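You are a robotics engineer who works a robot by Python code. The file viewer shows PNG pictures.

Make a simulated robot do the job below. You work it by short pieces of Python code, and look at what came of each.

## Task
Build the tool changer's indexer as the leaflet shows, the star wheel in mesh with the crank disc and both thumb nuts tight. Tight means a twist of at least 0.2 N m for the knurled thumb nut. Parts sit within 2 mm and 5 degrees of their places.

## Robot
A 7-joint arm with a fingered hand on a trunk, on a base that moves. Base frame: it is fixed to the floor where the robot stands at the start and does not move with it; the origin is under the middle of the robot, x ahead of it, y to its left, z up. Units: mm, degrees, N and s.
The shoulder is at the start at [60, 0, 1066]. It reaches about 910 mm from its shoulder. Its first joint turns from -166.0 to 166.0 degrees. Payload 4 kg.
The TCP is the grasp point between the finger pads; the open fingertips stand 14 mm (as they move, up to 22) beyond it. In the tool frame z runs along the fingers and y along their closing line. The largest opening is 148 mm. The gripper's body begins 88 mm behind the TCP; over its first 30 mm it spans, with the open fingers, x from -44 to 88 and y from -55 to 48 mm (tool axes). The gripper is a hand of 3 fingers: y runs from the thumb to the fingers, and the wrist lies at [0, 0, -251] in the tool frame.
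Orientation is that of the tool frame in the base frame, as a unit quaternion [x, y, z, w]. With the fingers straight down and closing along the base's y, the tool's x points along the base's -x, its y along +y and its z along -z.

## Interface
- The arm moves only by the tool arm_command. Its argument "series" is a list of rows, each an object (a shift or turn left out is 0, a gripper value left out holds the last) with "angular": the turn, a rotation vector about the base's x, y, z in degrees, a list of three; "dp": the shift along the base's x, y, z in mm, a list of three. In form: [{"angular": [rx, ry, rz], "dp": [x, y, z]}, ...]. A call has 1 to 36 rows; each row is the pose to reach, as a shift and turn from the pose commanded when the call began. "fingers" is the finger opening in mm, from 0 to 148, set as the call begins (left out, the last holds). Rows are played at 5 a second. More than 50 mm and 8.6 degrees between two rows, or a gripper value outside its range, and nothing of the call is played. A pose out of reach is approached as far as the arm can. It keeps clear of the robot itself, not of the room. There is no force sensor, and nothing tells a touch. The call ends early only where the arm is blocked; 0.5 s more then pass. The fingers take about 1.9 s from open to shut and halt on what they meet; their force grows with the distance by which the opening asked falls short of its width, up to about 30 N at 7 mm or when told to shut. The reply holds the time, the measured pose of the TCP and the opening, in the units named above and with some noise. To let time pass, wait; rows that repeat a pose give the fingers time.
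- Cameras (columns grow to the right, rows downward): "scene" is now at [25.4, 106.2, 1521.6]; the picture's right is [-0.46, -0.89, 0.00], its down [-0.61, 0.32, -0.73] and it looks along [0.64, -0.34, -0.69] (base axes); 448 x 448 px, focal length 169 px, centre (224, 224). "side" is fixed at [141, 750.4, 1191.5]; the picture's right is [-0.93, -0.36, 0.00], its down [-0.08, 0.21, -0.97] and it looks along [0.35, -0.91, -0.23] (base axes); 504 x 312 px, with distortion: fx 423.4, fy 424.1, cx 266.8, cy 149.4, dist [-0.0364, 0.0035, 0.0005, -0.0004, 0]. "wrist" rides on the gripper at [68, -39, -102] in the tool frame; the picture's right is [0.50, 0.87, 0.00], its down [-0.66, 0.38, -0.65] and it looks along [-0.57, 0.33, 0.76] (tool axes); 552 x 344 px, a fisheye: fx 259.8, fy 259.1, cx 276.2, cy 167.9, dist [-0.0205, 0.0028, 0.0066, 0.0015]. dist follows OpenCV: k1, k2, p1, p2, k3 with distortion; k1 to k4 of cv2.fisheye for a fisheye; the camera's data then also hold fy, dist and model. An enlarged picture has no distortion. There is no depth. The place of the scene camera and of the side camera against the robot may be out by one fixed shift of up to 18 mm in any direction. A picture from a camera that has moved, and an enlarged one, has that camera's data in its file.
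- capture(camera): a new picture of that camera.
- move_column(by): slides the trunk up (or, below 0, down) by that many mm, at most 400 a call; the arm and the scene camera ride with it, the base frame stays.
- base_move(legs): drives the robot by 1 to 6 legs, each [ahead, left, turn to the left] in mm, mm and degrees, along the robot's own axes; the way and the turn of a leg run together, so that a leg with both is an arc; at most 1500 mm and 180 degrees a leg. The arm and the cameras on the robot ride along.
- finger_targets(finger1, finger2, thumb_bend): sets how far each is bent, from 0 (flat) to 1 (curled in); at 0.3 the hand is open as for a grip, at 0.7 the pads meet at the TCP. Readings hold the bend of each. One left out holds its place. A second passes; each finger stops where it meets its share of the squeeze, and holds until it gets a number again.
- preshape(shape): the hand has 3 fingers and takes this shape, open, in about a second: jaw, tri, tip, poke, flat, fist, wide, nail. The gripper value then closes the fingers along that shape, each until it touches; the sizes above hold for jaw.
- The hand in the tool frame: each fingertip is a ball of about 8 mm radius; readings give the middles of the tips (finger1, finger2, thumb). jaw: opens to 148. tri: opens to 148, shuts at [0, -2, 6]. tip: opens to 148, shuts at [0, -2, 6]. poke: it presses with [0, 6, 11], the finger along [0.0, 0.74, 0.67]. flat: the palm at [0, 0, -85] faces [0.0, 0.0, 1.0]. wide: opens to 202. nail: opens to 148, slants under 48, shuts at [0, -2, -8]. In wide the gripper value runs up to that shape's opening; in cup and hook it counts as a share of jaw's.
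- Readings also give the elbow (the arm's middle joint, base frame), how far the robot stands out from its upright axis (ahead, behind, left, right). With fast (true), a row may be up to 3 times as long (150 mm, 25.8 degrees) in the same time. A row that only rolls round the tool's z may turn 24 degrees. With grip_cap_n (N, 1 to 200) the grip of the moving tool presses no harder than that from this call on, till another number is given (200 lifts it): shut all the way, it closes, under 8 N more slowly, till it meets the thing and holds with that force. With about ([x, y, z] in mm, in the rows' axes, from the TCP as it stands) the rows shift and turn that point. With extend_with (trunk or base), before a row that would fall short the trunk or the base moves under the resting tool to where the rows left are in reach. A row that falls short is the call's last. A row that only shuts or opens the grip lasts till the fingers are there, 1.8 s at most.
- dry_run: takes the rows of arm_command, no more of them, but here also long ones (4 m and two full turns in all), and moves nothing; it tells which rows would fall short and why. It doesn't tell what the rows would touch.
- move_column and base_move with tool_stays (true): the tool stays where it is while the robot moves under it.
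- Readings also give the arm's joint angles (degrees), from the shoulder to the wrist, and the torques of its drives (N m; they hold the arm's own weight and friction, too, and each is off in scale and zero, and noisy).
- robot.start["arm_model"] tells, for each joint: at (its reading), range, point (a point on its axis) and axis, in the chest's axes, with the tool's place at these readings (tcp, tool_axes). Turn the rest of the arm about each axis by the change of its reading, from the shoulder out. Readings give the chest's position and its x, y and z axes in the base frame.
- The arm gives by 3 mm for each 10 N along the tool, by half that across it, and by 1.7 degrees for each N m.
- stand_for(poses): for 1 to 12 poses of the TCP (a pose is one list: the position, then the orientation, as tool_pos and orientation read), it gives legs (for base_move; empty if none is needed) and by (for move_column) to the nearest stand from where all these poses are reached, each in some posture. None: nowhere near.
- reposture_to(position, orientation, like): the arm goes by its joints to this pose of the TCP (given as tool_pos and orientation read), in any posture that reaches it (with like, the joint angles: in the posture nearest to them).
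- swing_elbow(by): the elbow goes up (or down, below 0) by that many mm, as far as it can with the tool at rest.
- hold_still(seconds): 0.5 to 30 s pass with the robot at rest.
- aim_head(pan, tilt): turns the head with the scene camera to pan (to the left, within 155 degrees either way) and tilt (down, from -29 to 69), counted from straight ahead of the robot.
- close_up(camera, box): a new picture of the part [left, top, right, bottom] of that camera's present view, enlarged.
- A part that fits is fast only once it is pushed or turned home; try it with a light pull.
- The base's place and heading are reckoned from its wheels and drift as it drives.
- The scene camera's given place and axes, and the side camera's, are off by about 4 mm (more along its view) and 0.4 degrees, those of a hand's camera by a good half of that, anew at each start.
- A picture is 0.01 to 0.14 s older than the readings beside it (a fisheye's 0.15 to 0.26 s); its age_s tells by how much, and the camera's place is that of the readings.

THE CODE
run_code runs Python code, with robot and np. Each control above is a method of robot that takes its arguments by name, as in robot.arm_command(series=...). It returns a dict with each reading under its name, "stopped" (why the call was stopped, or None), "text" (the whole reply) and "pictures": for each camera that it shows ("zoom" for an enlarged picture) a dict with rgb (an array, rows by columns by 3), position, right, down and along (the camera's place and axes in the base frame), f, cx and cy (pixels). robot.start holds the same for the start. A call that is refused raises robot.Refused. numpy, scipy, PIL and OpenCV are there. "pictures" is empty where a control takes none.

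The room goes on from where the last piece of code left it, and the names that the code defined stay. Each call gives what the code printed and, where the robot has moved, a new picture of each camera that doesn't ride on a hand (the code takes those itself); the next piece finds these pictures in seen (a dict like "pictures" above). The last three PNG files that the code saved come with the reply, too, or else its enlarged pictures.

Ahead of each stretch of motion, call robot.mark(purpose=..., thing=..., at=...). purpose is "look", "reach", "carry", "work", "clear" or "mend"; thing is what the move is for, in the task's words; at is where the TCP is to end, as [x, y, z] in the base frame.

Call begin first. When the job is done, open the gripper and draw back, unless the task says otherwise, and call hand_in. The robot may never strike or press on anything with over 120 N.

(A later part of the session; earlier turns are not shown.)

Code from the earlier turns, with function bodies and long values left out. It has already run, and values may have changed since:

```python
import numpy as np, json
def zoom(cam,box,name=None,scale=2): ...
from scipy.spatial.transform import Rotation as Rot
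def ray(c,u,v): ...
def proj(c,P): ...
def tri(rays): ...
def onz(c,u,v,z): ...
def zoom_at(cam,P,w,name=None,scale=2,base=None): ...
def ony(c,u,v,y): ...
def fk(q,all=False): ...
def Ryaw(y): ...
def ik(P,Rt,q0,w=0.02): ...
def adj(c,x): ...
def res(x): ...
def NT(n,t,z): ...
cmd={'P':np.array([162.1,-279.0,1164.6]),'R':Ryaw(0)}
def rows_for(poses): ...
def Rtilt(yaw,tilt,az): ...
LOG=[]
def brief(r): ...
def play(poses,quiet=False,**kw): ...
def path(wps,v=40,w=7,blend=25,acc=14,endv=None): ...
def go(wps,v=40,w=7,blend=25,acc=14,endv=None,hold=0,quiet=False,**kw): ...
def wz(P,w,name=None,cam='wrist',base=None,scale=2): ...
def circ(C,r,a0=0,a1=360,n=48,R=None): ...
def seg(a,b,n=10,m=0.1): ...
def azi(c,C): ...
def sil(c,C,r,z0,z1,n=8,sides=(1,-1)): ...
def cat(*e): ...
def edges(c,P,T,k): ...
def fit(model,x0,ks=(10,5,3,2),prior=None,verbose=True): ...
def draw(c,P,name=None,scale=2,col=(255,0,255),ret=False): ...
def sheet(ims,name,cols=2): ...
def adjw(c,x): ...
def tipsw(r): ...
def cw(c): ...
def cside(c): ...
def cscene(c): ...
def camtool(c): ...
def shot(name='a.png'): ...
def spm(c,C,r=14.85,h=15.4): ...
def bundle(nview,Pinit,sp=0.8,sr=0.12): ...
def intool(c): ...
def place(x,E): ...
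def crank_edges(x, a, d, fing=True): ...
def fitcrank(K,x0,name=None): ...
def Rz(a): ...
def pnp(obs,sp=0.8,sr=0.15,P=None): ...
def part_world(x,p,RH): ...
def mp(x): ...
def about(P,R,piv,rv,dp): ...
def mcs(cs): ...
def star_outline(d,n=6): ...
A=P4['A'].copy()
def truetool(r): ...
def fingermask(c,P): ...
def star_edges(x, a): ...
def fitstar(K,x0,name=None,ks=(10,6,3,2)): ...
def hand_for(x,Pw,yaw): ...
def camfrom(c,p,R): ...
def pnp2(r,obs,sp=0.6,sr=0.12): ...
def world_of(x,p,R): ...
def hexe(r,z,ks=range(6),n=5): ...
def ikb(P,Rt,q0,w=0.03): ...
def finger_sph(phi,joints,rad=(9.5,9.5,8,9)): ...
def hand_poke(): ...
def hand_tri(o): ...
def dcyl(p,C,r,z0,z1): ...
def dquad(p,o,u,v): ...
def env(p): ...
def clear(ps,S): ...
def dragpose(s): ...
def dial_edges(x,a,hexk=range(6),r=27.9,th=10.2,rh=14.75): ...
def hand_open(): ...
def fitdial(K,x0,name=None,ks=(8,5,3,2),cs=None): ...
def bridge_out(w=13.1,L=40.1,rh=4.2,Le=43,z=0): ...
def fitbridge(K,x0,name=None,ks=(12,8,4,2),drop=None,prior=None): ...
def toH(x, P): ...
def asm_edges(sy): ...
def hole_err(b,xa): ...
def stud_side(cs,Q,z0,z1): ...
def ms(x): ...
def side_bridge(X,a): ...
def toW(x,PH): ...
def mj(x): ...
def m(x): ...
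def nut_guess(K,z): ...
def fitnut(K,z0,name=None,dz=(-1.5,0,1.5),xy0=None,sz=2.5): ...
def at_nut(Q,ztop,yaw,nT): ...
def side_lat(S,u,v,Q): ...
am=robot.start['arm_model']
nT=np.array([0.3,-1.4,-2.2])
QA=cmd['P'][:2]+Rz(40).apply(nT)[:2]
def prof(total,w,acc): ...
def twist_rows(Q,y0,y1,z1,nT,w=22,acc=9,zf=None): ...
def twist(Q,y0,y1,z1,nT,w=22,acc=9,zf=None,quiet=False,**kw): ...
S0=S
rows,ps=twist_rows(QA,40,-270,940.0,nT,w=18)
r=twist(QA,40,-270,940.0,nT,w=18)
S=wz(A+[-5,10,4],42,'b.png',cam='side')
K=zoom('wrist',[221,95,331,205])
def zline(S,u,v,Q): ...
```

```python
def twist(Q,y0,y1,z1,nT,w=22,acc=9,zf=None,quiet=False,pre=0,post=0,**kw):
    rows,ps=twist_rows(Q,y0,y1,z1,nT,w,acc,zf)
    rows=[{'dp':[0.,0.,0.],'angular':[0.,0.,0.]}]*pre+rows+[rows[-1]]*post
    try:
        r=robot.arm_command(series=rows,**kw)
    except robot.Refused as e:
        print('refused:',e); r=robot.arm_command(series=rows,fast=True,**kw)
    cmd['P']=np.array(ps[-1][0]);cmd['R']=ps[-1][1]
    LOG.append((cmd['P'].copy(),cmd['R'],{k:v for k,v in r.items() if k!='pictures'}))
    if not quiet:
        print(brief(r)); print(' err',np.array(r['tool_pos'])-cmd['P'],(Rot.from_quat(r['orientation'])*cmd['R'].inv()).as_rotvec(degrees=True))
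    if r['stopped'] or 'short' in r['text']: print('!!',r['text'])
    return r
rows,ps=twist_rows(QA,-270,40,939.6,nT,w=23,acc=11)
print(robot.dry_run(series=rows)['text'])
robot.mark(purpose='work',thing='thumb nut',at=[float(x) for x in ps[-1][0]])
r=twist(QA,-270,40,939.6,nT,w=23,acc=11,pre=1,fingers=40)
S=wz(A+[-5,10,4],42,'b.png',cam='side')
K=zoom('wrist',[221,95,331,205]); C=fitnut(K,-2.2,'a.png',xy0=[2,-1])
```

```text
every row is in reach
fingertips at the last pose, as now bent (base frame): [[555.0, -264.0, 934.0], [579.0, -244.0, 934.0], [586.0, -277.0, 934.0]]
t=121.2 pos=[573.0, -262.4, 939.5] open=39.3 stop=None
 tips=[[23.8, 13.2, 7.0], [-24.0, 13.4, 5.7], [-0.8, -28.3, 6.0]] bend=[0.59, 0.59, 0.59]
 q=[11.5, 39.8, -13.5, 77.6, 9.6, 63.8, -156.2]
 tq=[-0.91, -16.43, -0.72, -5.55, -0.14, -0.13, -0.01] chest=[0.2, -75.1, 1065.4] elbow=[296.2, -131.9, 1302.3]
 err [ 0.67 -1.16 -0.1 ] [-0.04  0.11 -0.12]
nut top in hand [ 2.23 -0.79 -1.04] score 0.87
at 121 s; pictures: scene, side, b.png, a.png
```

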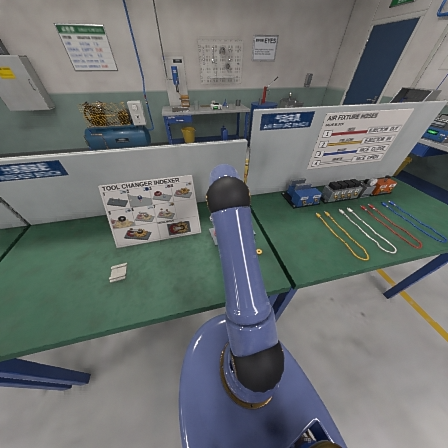

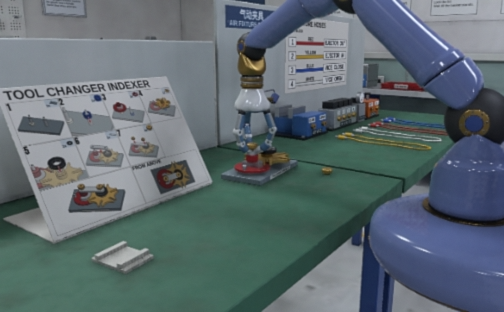

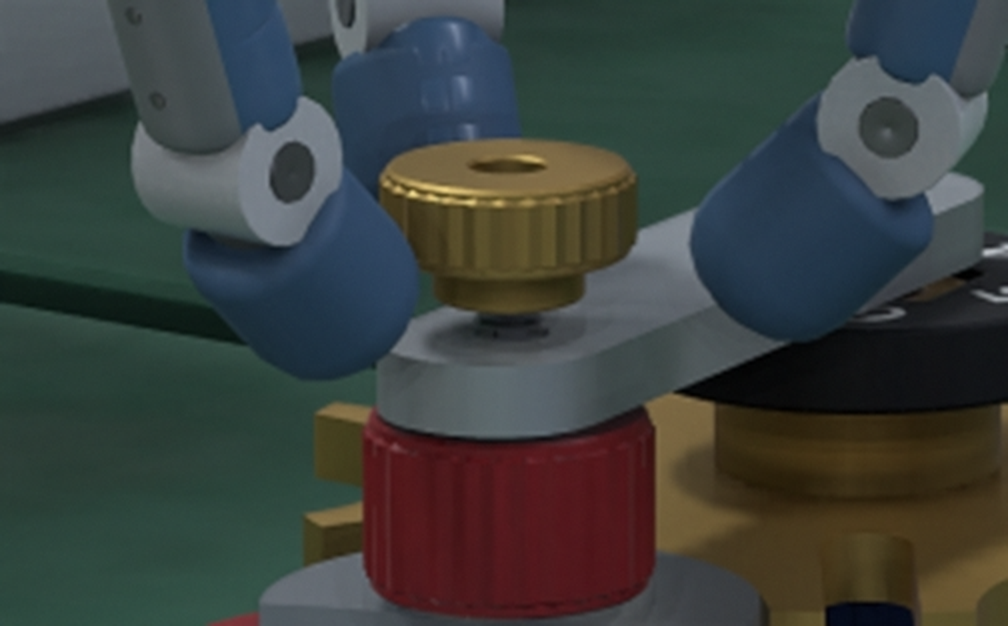

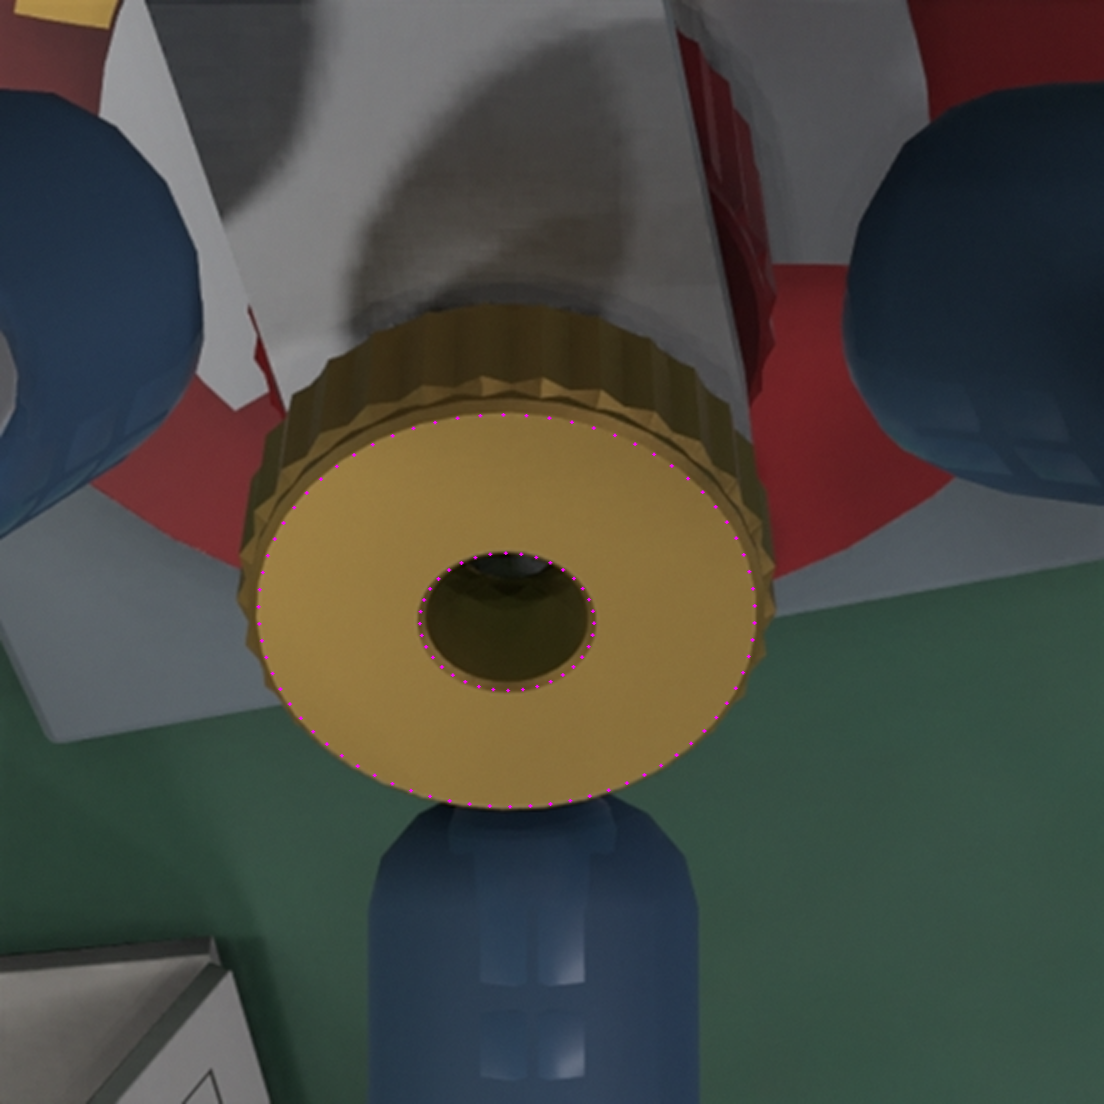

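```python
robot.mark(purpose='work',thing='thumb nut',at=[float(x) for x in np.r_[QA,938.5]])
r=twist(QA,40,-290,938.5,nT,w=23,acc=11,pre=1,fingers=0,grip_cap_n=9)
K1=zoom('wrist',[221,95,331,205]); C=fitnut(K1,-1.5,'a.png',xy0=[2,-1])
r=twist(QA,-290,40,939.5,nT,w=23,acc=11,pre=1,fingers=40)
S=wz(A+[-5,10,4],42,'b.png',cam='side')
K=zoom('wrist',[221,95,331,205]); C=fitnut(K,-2.2,None,xy0=[2,-1])
```

```text
t=126.0 pos=[574.0, -261.3, 939.2] open=19.6 stop=None
 tips=[[16.0, 9.3, 6.2], [-17.5, 8.7, 6.8], [-0.2, -18.4, 6.9]] bend=[0.64, 0.64, 0.65]
 q=[-17.6, 62.6, -75.1, 77.8, 59.9, 82.6, 145.7]
 tq=[-0.01, -16.3, -6.17, -3.18, -0.31, 0.45, 0.04] chest=[0.5, -75.1, 1065.8] elbow=[359.5, -18.2, 1212.4]
 err [1.96 0.62 0.7 ] [-0.03 -0.16 -0.36]
nut top in hand [ 1.83  0.19 -1.37] score 0.53
t=130.9 pos=[574.3, -260.4, 940.0] open=38.8 stop=None
 tips=[[24.2, 13.6, 5.9], [-23.7, 13.9, 6.3], [-0.5, -27.4, 6.3]] bend=[0.59, 0.59, 0.6]
 q=[11.8, 39.9, -12.8, 77.4, 9.0, 64.0, -155.8]
 tq=[-0.06, -16.2, -0.48, -5.88, -0.14, 0.07, 0.05] chest=[0.2, -75.1, 1065.6] elbow=[296.5, -132.7, 1301.0]
 err [1.97 0.84 0.5 ] [-0.08  0.22 -0.01]
nut top in hand [ 1.11 -1.05 -2.19] score 0.87
at 131 s; pictures: scene, side, a.png, b.png
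```

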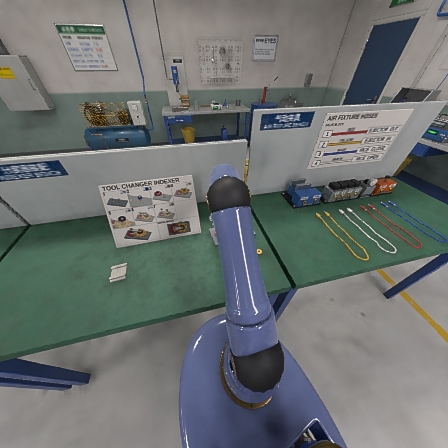

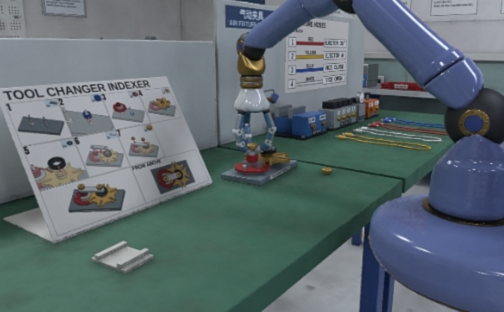

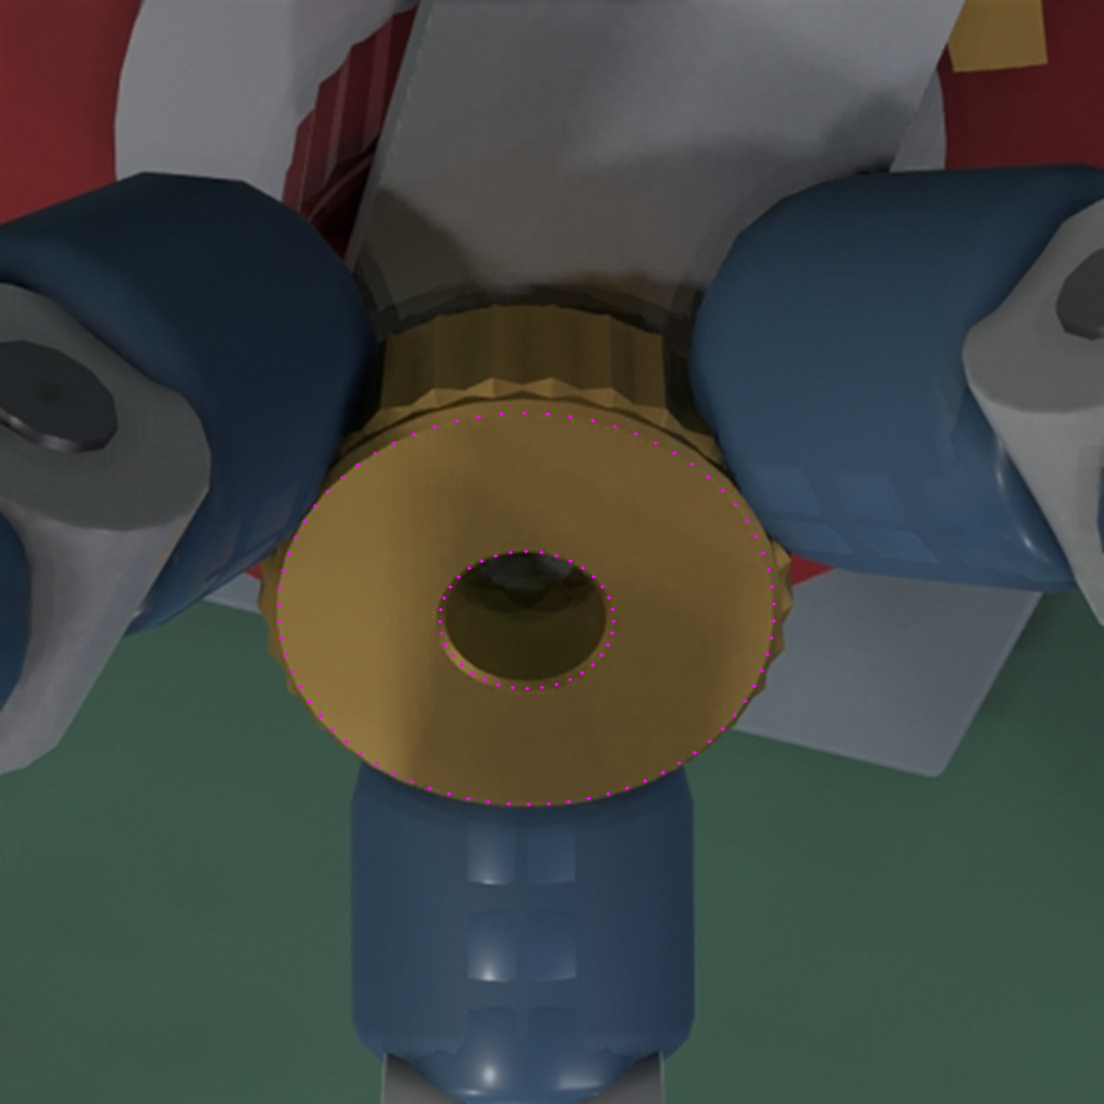

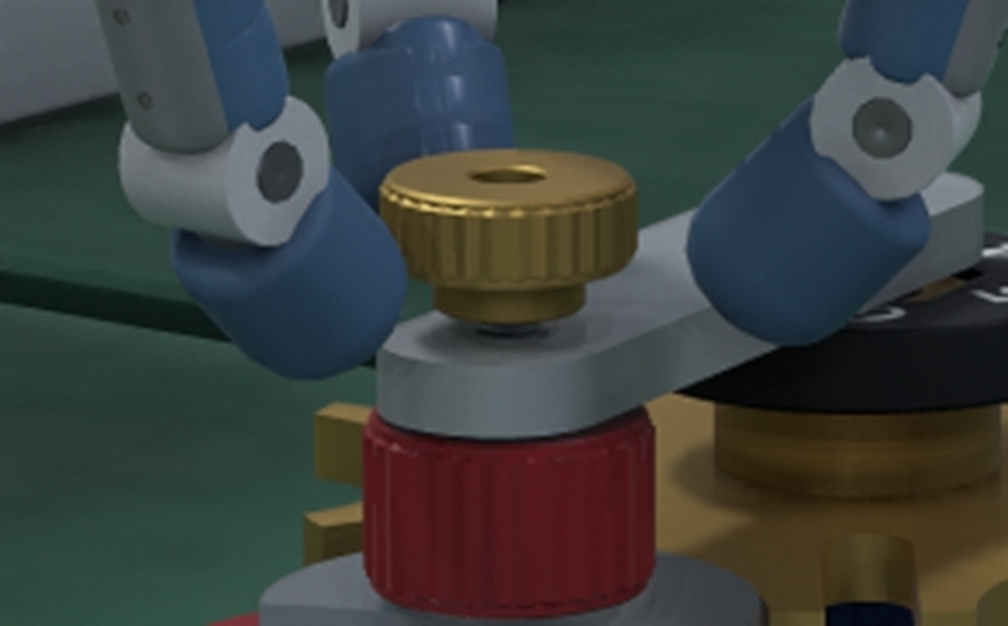

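```python
NOM=np.array([2.05,-0.92])
def corr(C,yaw,g=0.6): return g*Rz(yaw).apply(np.r_[C[:2]-NOM,0])[:2]
QA=QA+corr(C,40); print(QA)
robot.mark(purpose='work',thing='thumb nut',at=[float(x) for x in np.r_[QA,938.4]])
r=twist(QA,40,-290,938.4,nT,w=23,acc=11,pre=1,fingers=0,grip_cap_n=9)
K1=zoom('wrist',[221,95,331,205]); C1=fitnut(K1,-2.2,None,xy0=[2,-1])
r=twist(QA,-290,40,939.3,nT,w=23,acc=11,pre=1,fingers=40)
S=wz(A+[-5,10,4],42,'b.png',cam='side')
K=zoom('wrist',[221,95,331,205]); C=fitnut(K,-3.2,'a.png',xy0=[2,-1])
```

```text
[ 573.07 -262.54]
t=135.6 pos=[571.8, -261.6, 937.5] open=21.4 stop=None
 tips=[[14.7, 9.2, 5.5], [-17.1, 9.0, 4.7], [0.3, -20.1, 5.7]] bend=[0.65, 0.64, 0.64]
 q=[-18.0, 63.1, -75.9, 78.4, 60.7, 82.8, 145.1]
 tq=[-0.34, -14.97, -5.43, -2.53, -0.45, 0.64, 0.04] chest=[-0.1, -74.6, 1067.7] elbow=[361.0, -14.7, 1211.4]
 err [ 0.14  0.75 -0.9 ] [-0.12 -0.23 -0.2 ]
nut top in hand [ 2.41 -1.34 -2.2 ] score 0.56
t=140.4 pos=[572.2, -260.7, 939.8] open=40.5 stop=None
 tips=[[23.5, 14.1, 6.3], [-24.4, 14.1, 6.8], [0.2, -28.1, 6.0]] bend=[0.59, 0.59, 0.59]
 q=[10.8, 39.9, -14.7, 77.8, 10.4, 63.9, -156.9]
 tq=[-0.42, -16.48, -1.02, -5.41, -0.02, -0.1, 0.06] chest=[1.4, -74.3, 1065.8] elbow=[298.9, -130.4, 1298.9]
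 err [0.26 0.96 0.5 ] [ 0.14  0.29 -0.01]
nut top in hand [ 2.9  -1.19 -3.51] score 0.86
at 140 s; pictures: scene, side, b.png, a.png
```

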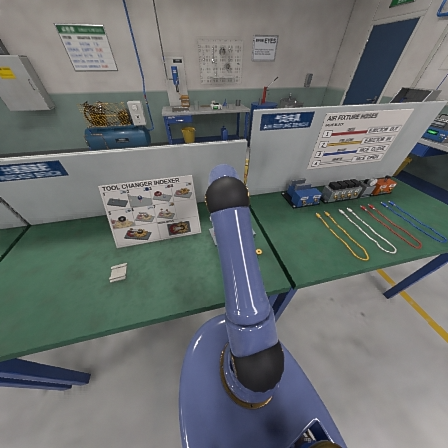

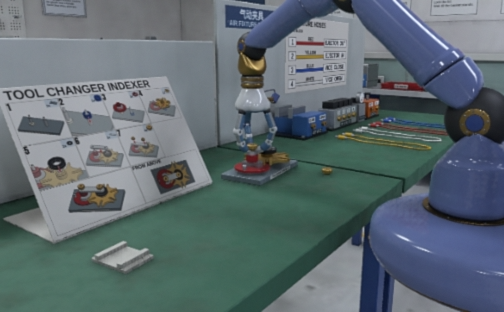

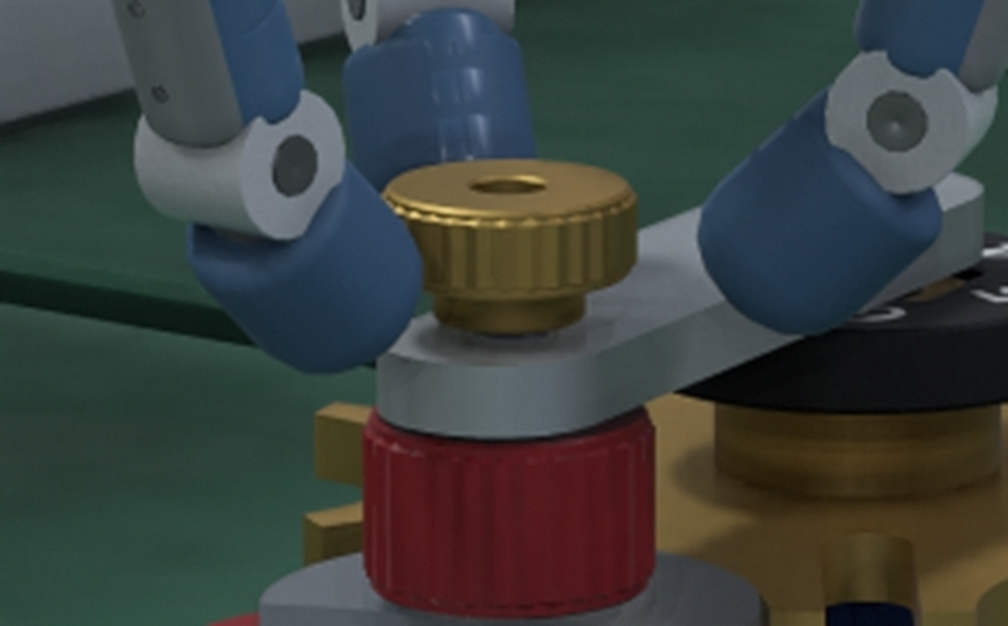

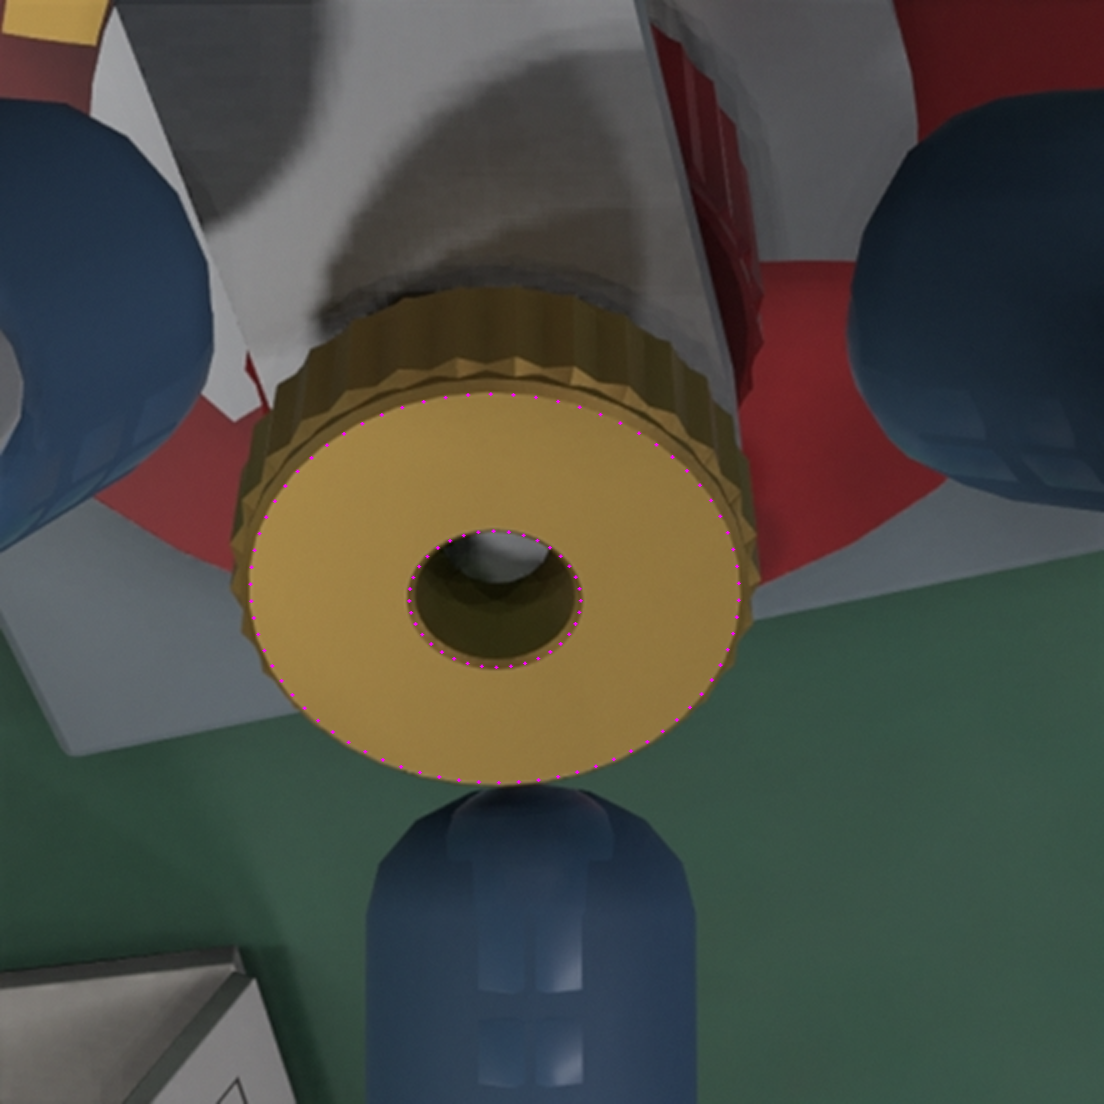

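```python
QA=np.array([573.35,-262.3])
robot.mark(purpose='work',thing='thumb nut',at=[float(x) for x in np.r_[QA,938.2]])
r=twist(QA,40,-305,938.2,nT,w=23,acc=11,pre=1,fingers=0,grip_cap_n=9)
K1=zoom('wrist',[221,95,331,205]); C1=fitnut(K1,-3.2,None,xy0=[2,-1])
r=twist(QA,-305,40,938.5,nT,w=23,acc=11,pre=1,fingers=40)
S=wz(A+[-5,10,4],42,'b.png',cam='side')
K=zoom('wrist',[221,95,331,205]); C=fitnut(K,-3.8,'a.png',xy0=[2,-1])
```

```text
t=145.3 pos=[572.6, -261.4, 938.8] open=22.7 stop=None
 tips=[[15.6, 8.2, 5.7], [-14.4, 9.9, 4.0], [0.6, -19.8, 6.4]] bend=[0.65, 0.65, 0.63]
 q=[-18.6, 64.7, -78.4, 78.3, 62.7, 84.6, 159.6]
 tq=[-1.89, -15.48, -5.3, -3.42, 0.71, 0.27, 0.06] chest=[0.6, -75.5, 1064.4] elbow=[364.1, -12.5, 1202.8]
 err [0.57 0.34 0.6 ] [-0.2  -0.11 -0.49]
nut top in hand [ 2.47 -1.66 -3.97] score 0.44
t=150.4 pos=[572.6, -261.1, 939.6] open=39.2 stop=None
 tips=[[24.2, 13.8, 6.0], [-24.4, 13.4, 6.3], [0.5, -27.9, 5.8]] bend=[0.59, 0.59, 0.6]
 q=[10.9, 39.8, -14.5, 77.7, 10.3, 63.8, -156.7]
 tq=[-0.41, -16.13, -1.04, -5.36, 0.0, -0.12, 0.06] chest=[0.7, -75.4, 1064.7] elbow=[296.3, -129.1, 1300.5]
 err [0.38 0.32 1.1 ] [ 0.    0.   -0.12]
nut top in hand [ 2.53 -1.22 -4.63] score 0.85
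at 150 s; pictures: scene, side, b.png, a.png
```

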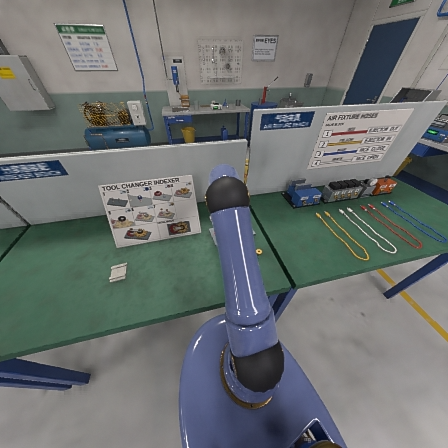

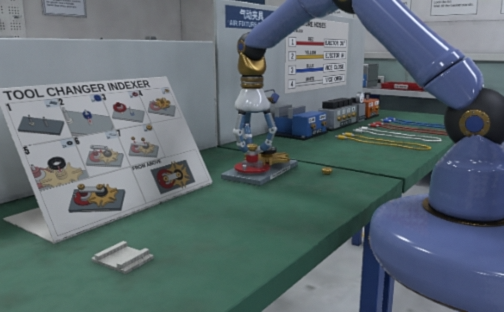

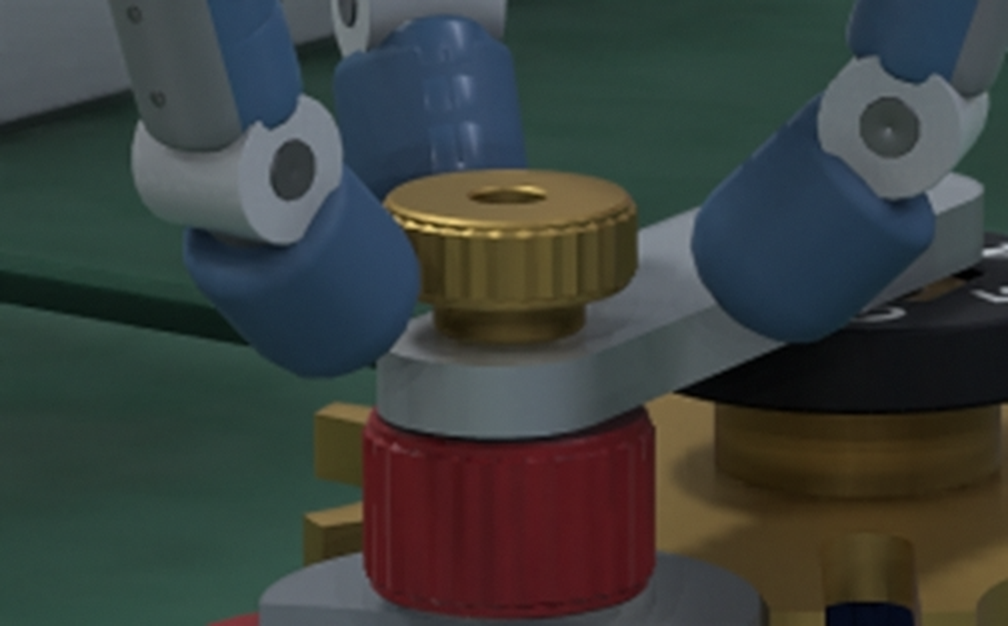

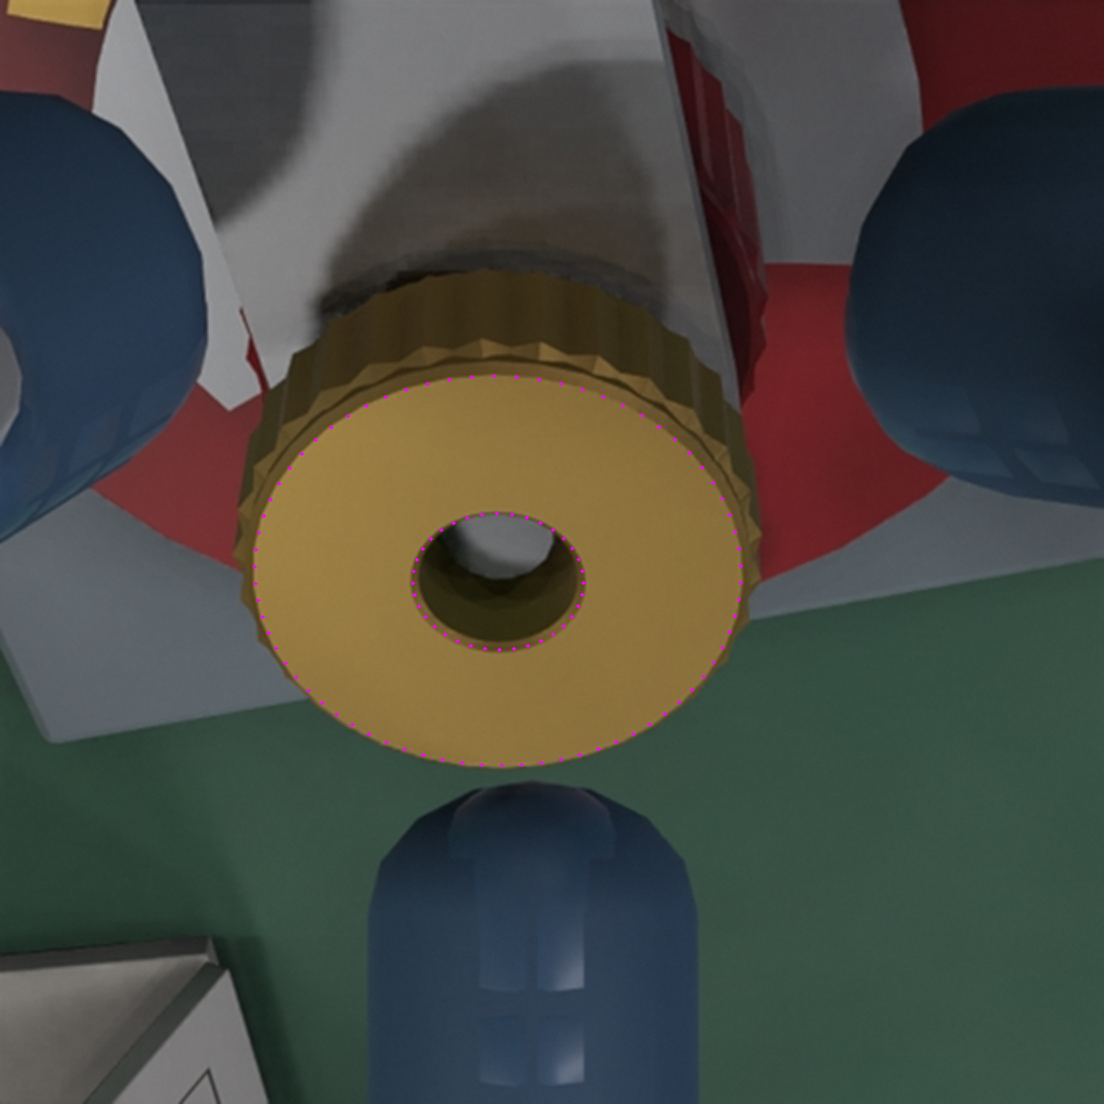

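```python
def tq7(r): return r['joint torques'][6]
def yerr(r): return (Rot.from_quat(r['orientation'])*cmd['R'].inv()).as_rotvec(degrees=True)[2]
robot.mark(purpose='work',thing='thumb nut',at=[float(x) for x in np.r_[QA,938.0]])
y=-130
r=twist(QA,40,y,938.1,nT,w=22,acc=10,pre=1,fingers=0,grip_cap_n=15,quiet=True)
print(y,r['clock'],r['opening'],tq7(r),round(yerr(r),2))
Ks={y:zoom('wrist',[221,95,331,205])}
while tq7(r)<0.16 and y>-300:
    r=twist(QA,y,y-25,max(cmd['P'][2]-0.08,937.7),nT,w=13,acc=26,quiet=True); y-=25
    print(y,r['clock'],r['opening'],tq7(r),round(yerr(r),2))
    Ks[y]=zoom('wrist',[221,95,331,205])
print(brief(r))
S=wz(A+[-5,10,4],42,'b.png',cam='side')
K=zoom('wrist',[221,95,331,205]); C=fitnut(K,-4.8,'a.png',xy0=[2,-1])
```

```text
-130 153.7 22.3 0.09 -0.2
-155 154.6 22.4 0.12 0.07
-180 155.5 22.2 0.3 0.23
t=155.5 pos=[575.3, -264.0, 937.7] open=22.2 stop=None
 tips=[[15.5, 4.8, 5.1], [-12.2, 11.5, 4.5], [-0.2, -19.1, 7.0]] bend=[0.66, 0.65, 0.64]
 q=[-12.8, 53.8, -60.0, 77.3, 46.6, 74.8, 41.4]
 tq=[0.43, -15.52, -5.63, -3.23, -0.74, 0.62, 0.3] chest=[1.1, -75.5, 1064.9] elbow=[342.1, -40.0, 1250.9]
nut top in hand [ 2.58 -0.88 -3.21] score 0.36
at 155 s; pictures: scene, side, b.png, a.png
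```

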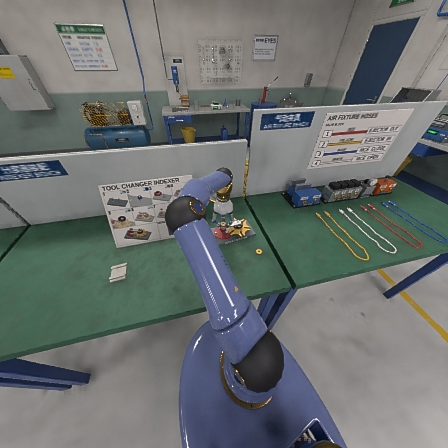

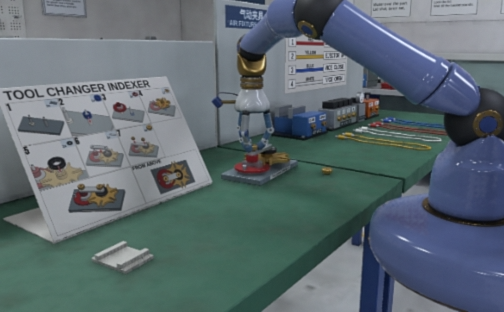

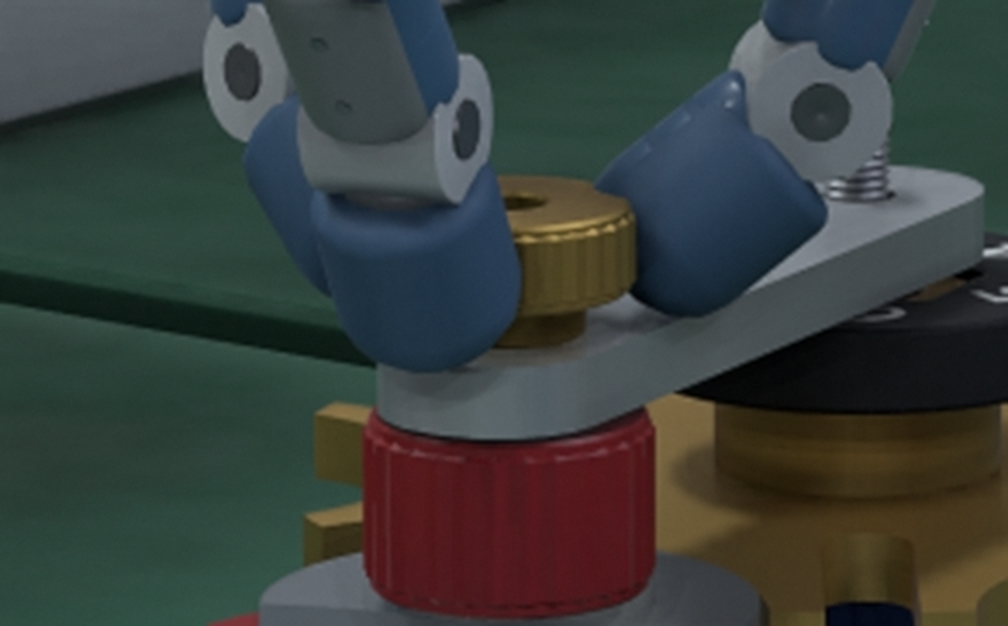

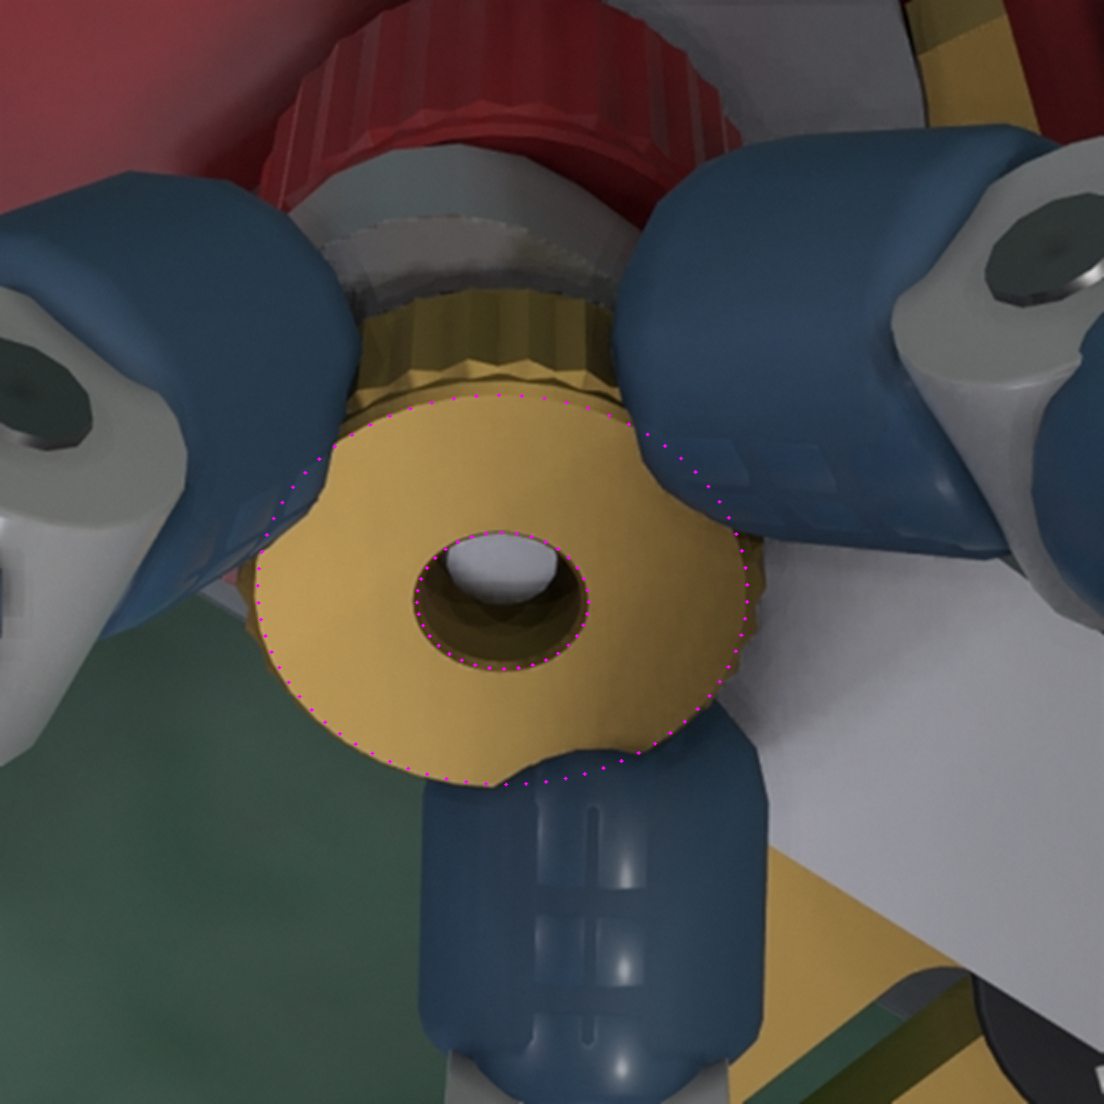

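```python
robot.mark(purpose='work',thing='thumb nut',at=[float(x) for x in cmd['P']])
K_a=K
r=twist(QA,y,y-12,cmd['P'][2],nT,w=6,acc=12,grip_cap_n=19); y-=12
print(y,tq7(r),yerr(r))
S=wz(A+[-5,10,4],42,'b.png',cam='side')
K=zoom('wrist',[221,95,331,205],'a.png')
for i in range(4):
    c=robot.capture(camera='side'); print({k:c.get(k) for k in ['clock','joint torques']})
```

```text
t=156.3 pos=[575.5, -264.2, 937.7] open=22.0 stop=None
 tips=[[14.4, 5.1, 4.6], [-13.5, 12.3, 4.8], [-0.2, -19.1, 7.0]] bend=[0.66, 0.65, 0.64]
 q=[-13.3, 54.6, -61.6, 77.2, 48.0, 75.4, 52.5]
 tq=[-0.56, -15.74, -4.91, -3.59, -0.07, 0.85, 0.42] chest=[1.0, -75.6, 1064.9] elbow=[345.5, -38.9, 1245.9]
 err [ 2.15 -0.47 -0.24] [-0.02 -0.23  0.41]
-192 0.42 0.4077981471382133
{'clock': None, 'joint torques': None}
{'clock': None, 'joint torques': None}
{'clock': None, 'joint torques': None}
{'clock': None, 'joint torques': None}
at 156 s; pictures: scene, side, b.png, a.png
```

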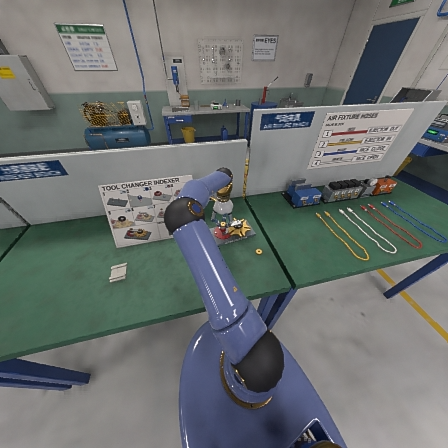

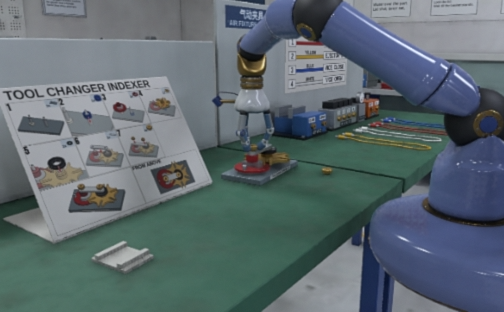

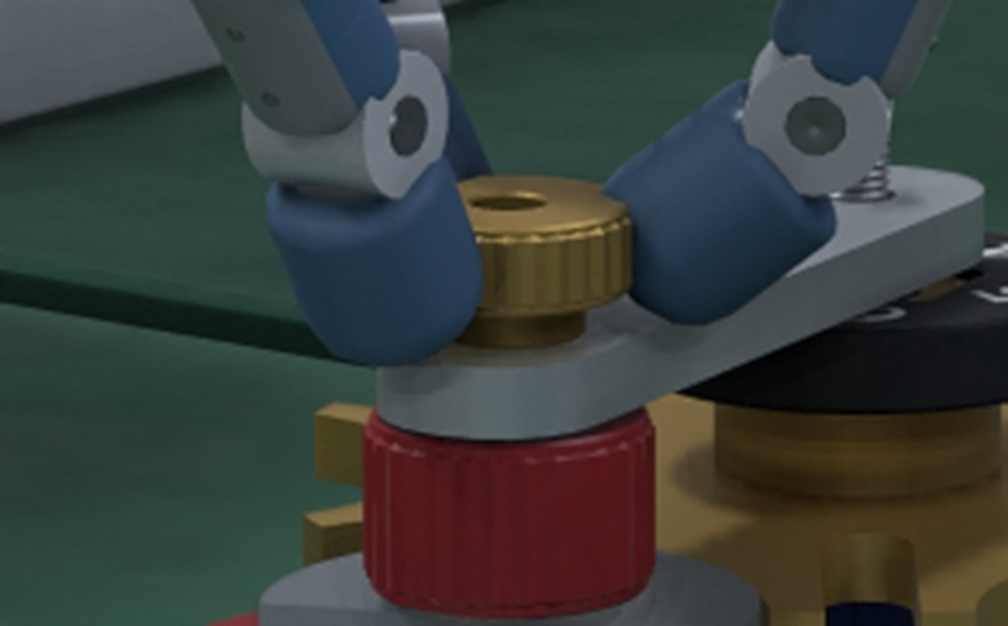

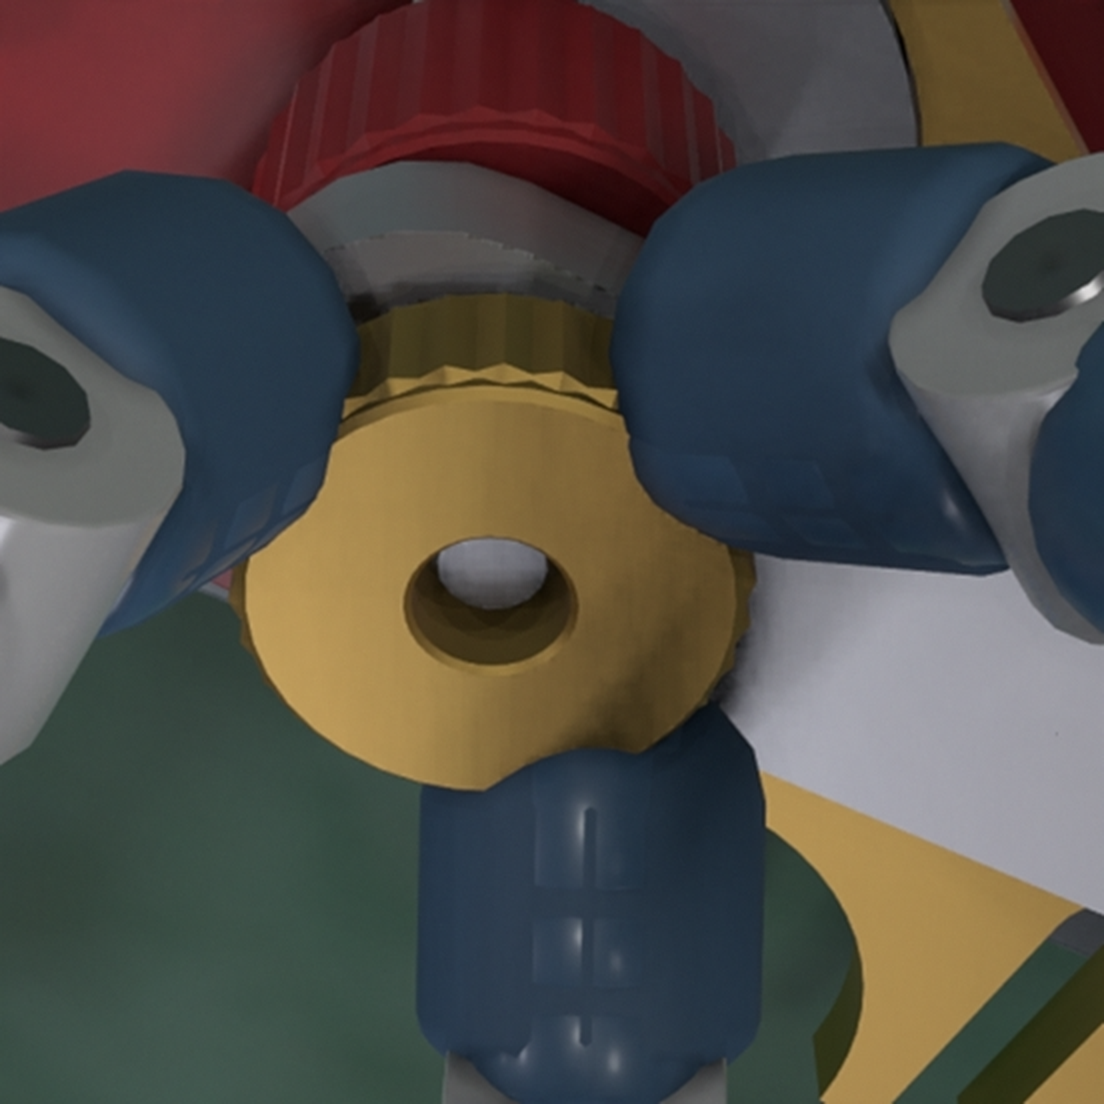

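```python
for P,R,r_ in LOG:
    if 100<r_['clock']<107: print(r_['clock'],P,r_['tool_pos'],r_['opening'])
N1=np.array([392.8,-360.4,863.04])
Sn=wz(N1+[0,0,-6],42,'b.png',cam='side')
print(proj(cside(Sn),N1)*2, proj(cside(Sn),N1-[0,0,14.5])*2)
def path_yaw(wps,y0,y1,s0=0.1,s1=0.85,**kw):
    ps=path([(p,cmd['R']) for p in wps],**kw); n=len(ps); rows=[]; out=[]
    for i,(P,_) in enumerate(ps):
        f=np.clip(((i+1)/n-s0)/(s1-s0),0,1); f=0.5*f+0.5*(f*f*(3-2*f)); y=y0+(y1-y0)*f
        rows.append({'dp':[float(x) for x in P-cmd['P']],'angular':[0.,0.,float(y-y0)]}); out.append((P,Ryaw(y)))
    return rows,out
YN=-80
Pg,_=at_nut(N1,N1[2],YN,np.array([0.3,-1.4,-3.2]))
rows,ps=path_yaw([cmd['P']+[0,0,38],np.r_[Pg[:2]+[45,22],950],np.r_[Pg[:2],905],Pg],y,YN,s0=0.05,s1=0.85,v=40,acc=12,endv=6,blend=20)
for (P,R),w_ in zip(ps,rows): print(P,round(w_['angular'][2],1))
print(robot.dry_run(series=rows)['text']); print(clear(ps,hand_tri(48)))
```

```text
103.1 [573.07 -56.09 865.45] [573.0, -56.0, 865.1] 42.6
104.6 [573.07 -56.09 865.45] [573.1, -56.1, 865.0] 25.2
106.1 [573.07 -56.09 883.45] [572.9, -57.1, 883.5] 25.1
[[528.07 181.3 ]] [[523.84 302.53]]
[ 573.35 -263.73  943.57] 2.1
[ 573.09 -263.88  960.09] 9.9
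[ 561.83 -270.09  972.96] 19.9
[ 530.21 -287.56  967.6 ] 31.7
[ 497.94 -305.38  961.37] 44.6
[ 465.66 -323.21  955.13] 58.0
[ 435.86 -339.31  944.89] 71.3
[ 414.86 -349.73  925.73] 84.0
[ 399.8  -357.09  908.13] 95.3
[ 394.5  -359.68  891.21] 104.7
[ 394.13 -359.86  877.42] 111.7
[ 394.13 -359.86  869.04] 112.0
[ 394.13 -359.86  866.24] 112.0
every row is in reach
fingertips at the last pose, as now bent (base frame): [[397.0, -344.0, 861.0], [409.0, -372.0, 861.0], [376.0, -363.0, 860.0]]
{'A': (16.5, 0), 'disc': (36.6, 0), 'B': (42.9, 4), 'star': (39.3, 0), 'plate': (62.6, 0), 'leaflet': (79.1, 0), 'wall': (207.4, 0)}
at 156 s; pictures: scene, side, b.png
```

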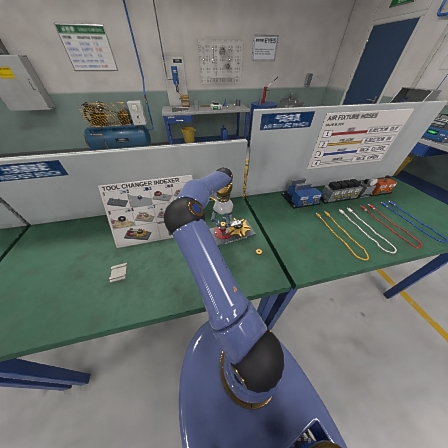

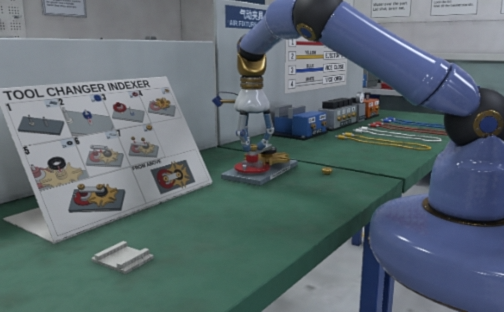

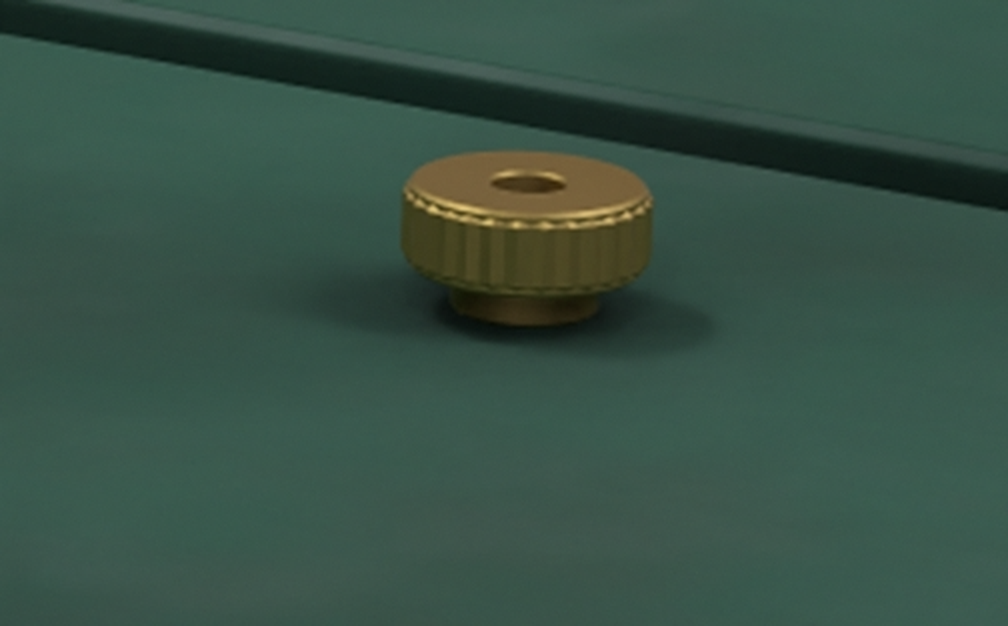

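```python
def send(rows,ps,quiet=False,**kw):
    try:
        r=robot.arm_command(series=rows,**kw)
    except robot.Refused as e:
        print('refused:',e); r=robot.arm_command(series=rows,fast=True,**kw)
    cmd['P']=np.array(ps[-1][0]);cmd['R']=ps[-1][1]
    LOG.append((cmd['P'].copy(),cmd['R'],{k:v for k,v in r.items() if k!='pictures'}))
    if not quiet:
        print(brief(r)); print(' err',np.array(r['tool_pos'])-cmd['P'],(Rot.from_quat(r['orientation'])*cmd['R'].inv()).as_rotvec(degrees=True))
    if r['stopped'] or 'short' in r['text']: print('!!',r['text'])
    return r
robot.mark(purpose='clear',thing='thumb nut',at=[float(x) for x in cmd['P']])
r=play([(cmd['P'],cmd['R'])],fingers=48)
SAopen=wz(A+[-5,10,4],42,None,cam='side')
robot.mark(purpose='reach',thing='second thumb nut',at=[float(x) for x in Pg])
r=send(rows,ps)
SA=wz(A+[-5,10,4],42,'c.png',cam='side')
Sn=wz(N1+[0,0,-6],42,'b.png',cam='side')
K=zoom('wrist',[221,95,331,205]); C=fitnut(K,-3.2,'a.png',xy0=[2,-1])
```

```text
t=157.6 pos=[574.1, -263.4, 938.9] open=46.8 stop=None
 tips=[[27.8, 15.4, 5.9], [-27.4, 16.8, 6.0], [-0.2, -32.6, 6.4]] bend=[0.57, 0.57, 0.58]
 q=[-13.5, 54.6, -61.8, 77.4, 48.1, 75.5, 52.9]
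 tq=[-0.28, -15.65, -4.69, -4.24, -0.02, -0.02, 0.02] chest=[0.7, -75.3, 1064.9] elbow=[343.1, -39.7, 1246.4]
 err [0.75 0.33 0.96] [ 0.11 -0.01 -0.06]
refused: row 3 steps farther than a row can; nothing moved
t=160.6 pos=[394.8, -359.2, 865.5] open=47.1 stop=None
 tips=[[27.8, 15.4, 5.9], [-27.7, 16.3, 6.2], [-0.2, -32.6, 6.4]] bend=[0.57, 0.57, 0.58]
 q=[10.8, 36.0, -38.0, 109.2, 30.7, 45.4, -75.7]
 tq=[-0.54, -12.77, -2.56, -4.07, -0.09, -0.06, 0.06] chest=[0.1, -75.0, 1064.8] elbow=[273.3, -139.3, 1320.3]
 err [ 0.67  0.66 -0.74] [ 0.18 -0.15 -0.02]
nut top in hand [ 1.73 -1.96 -3.8 ] score 0.88
at 161 s; pictures: scene, side, c.png, b.png, a.png
```

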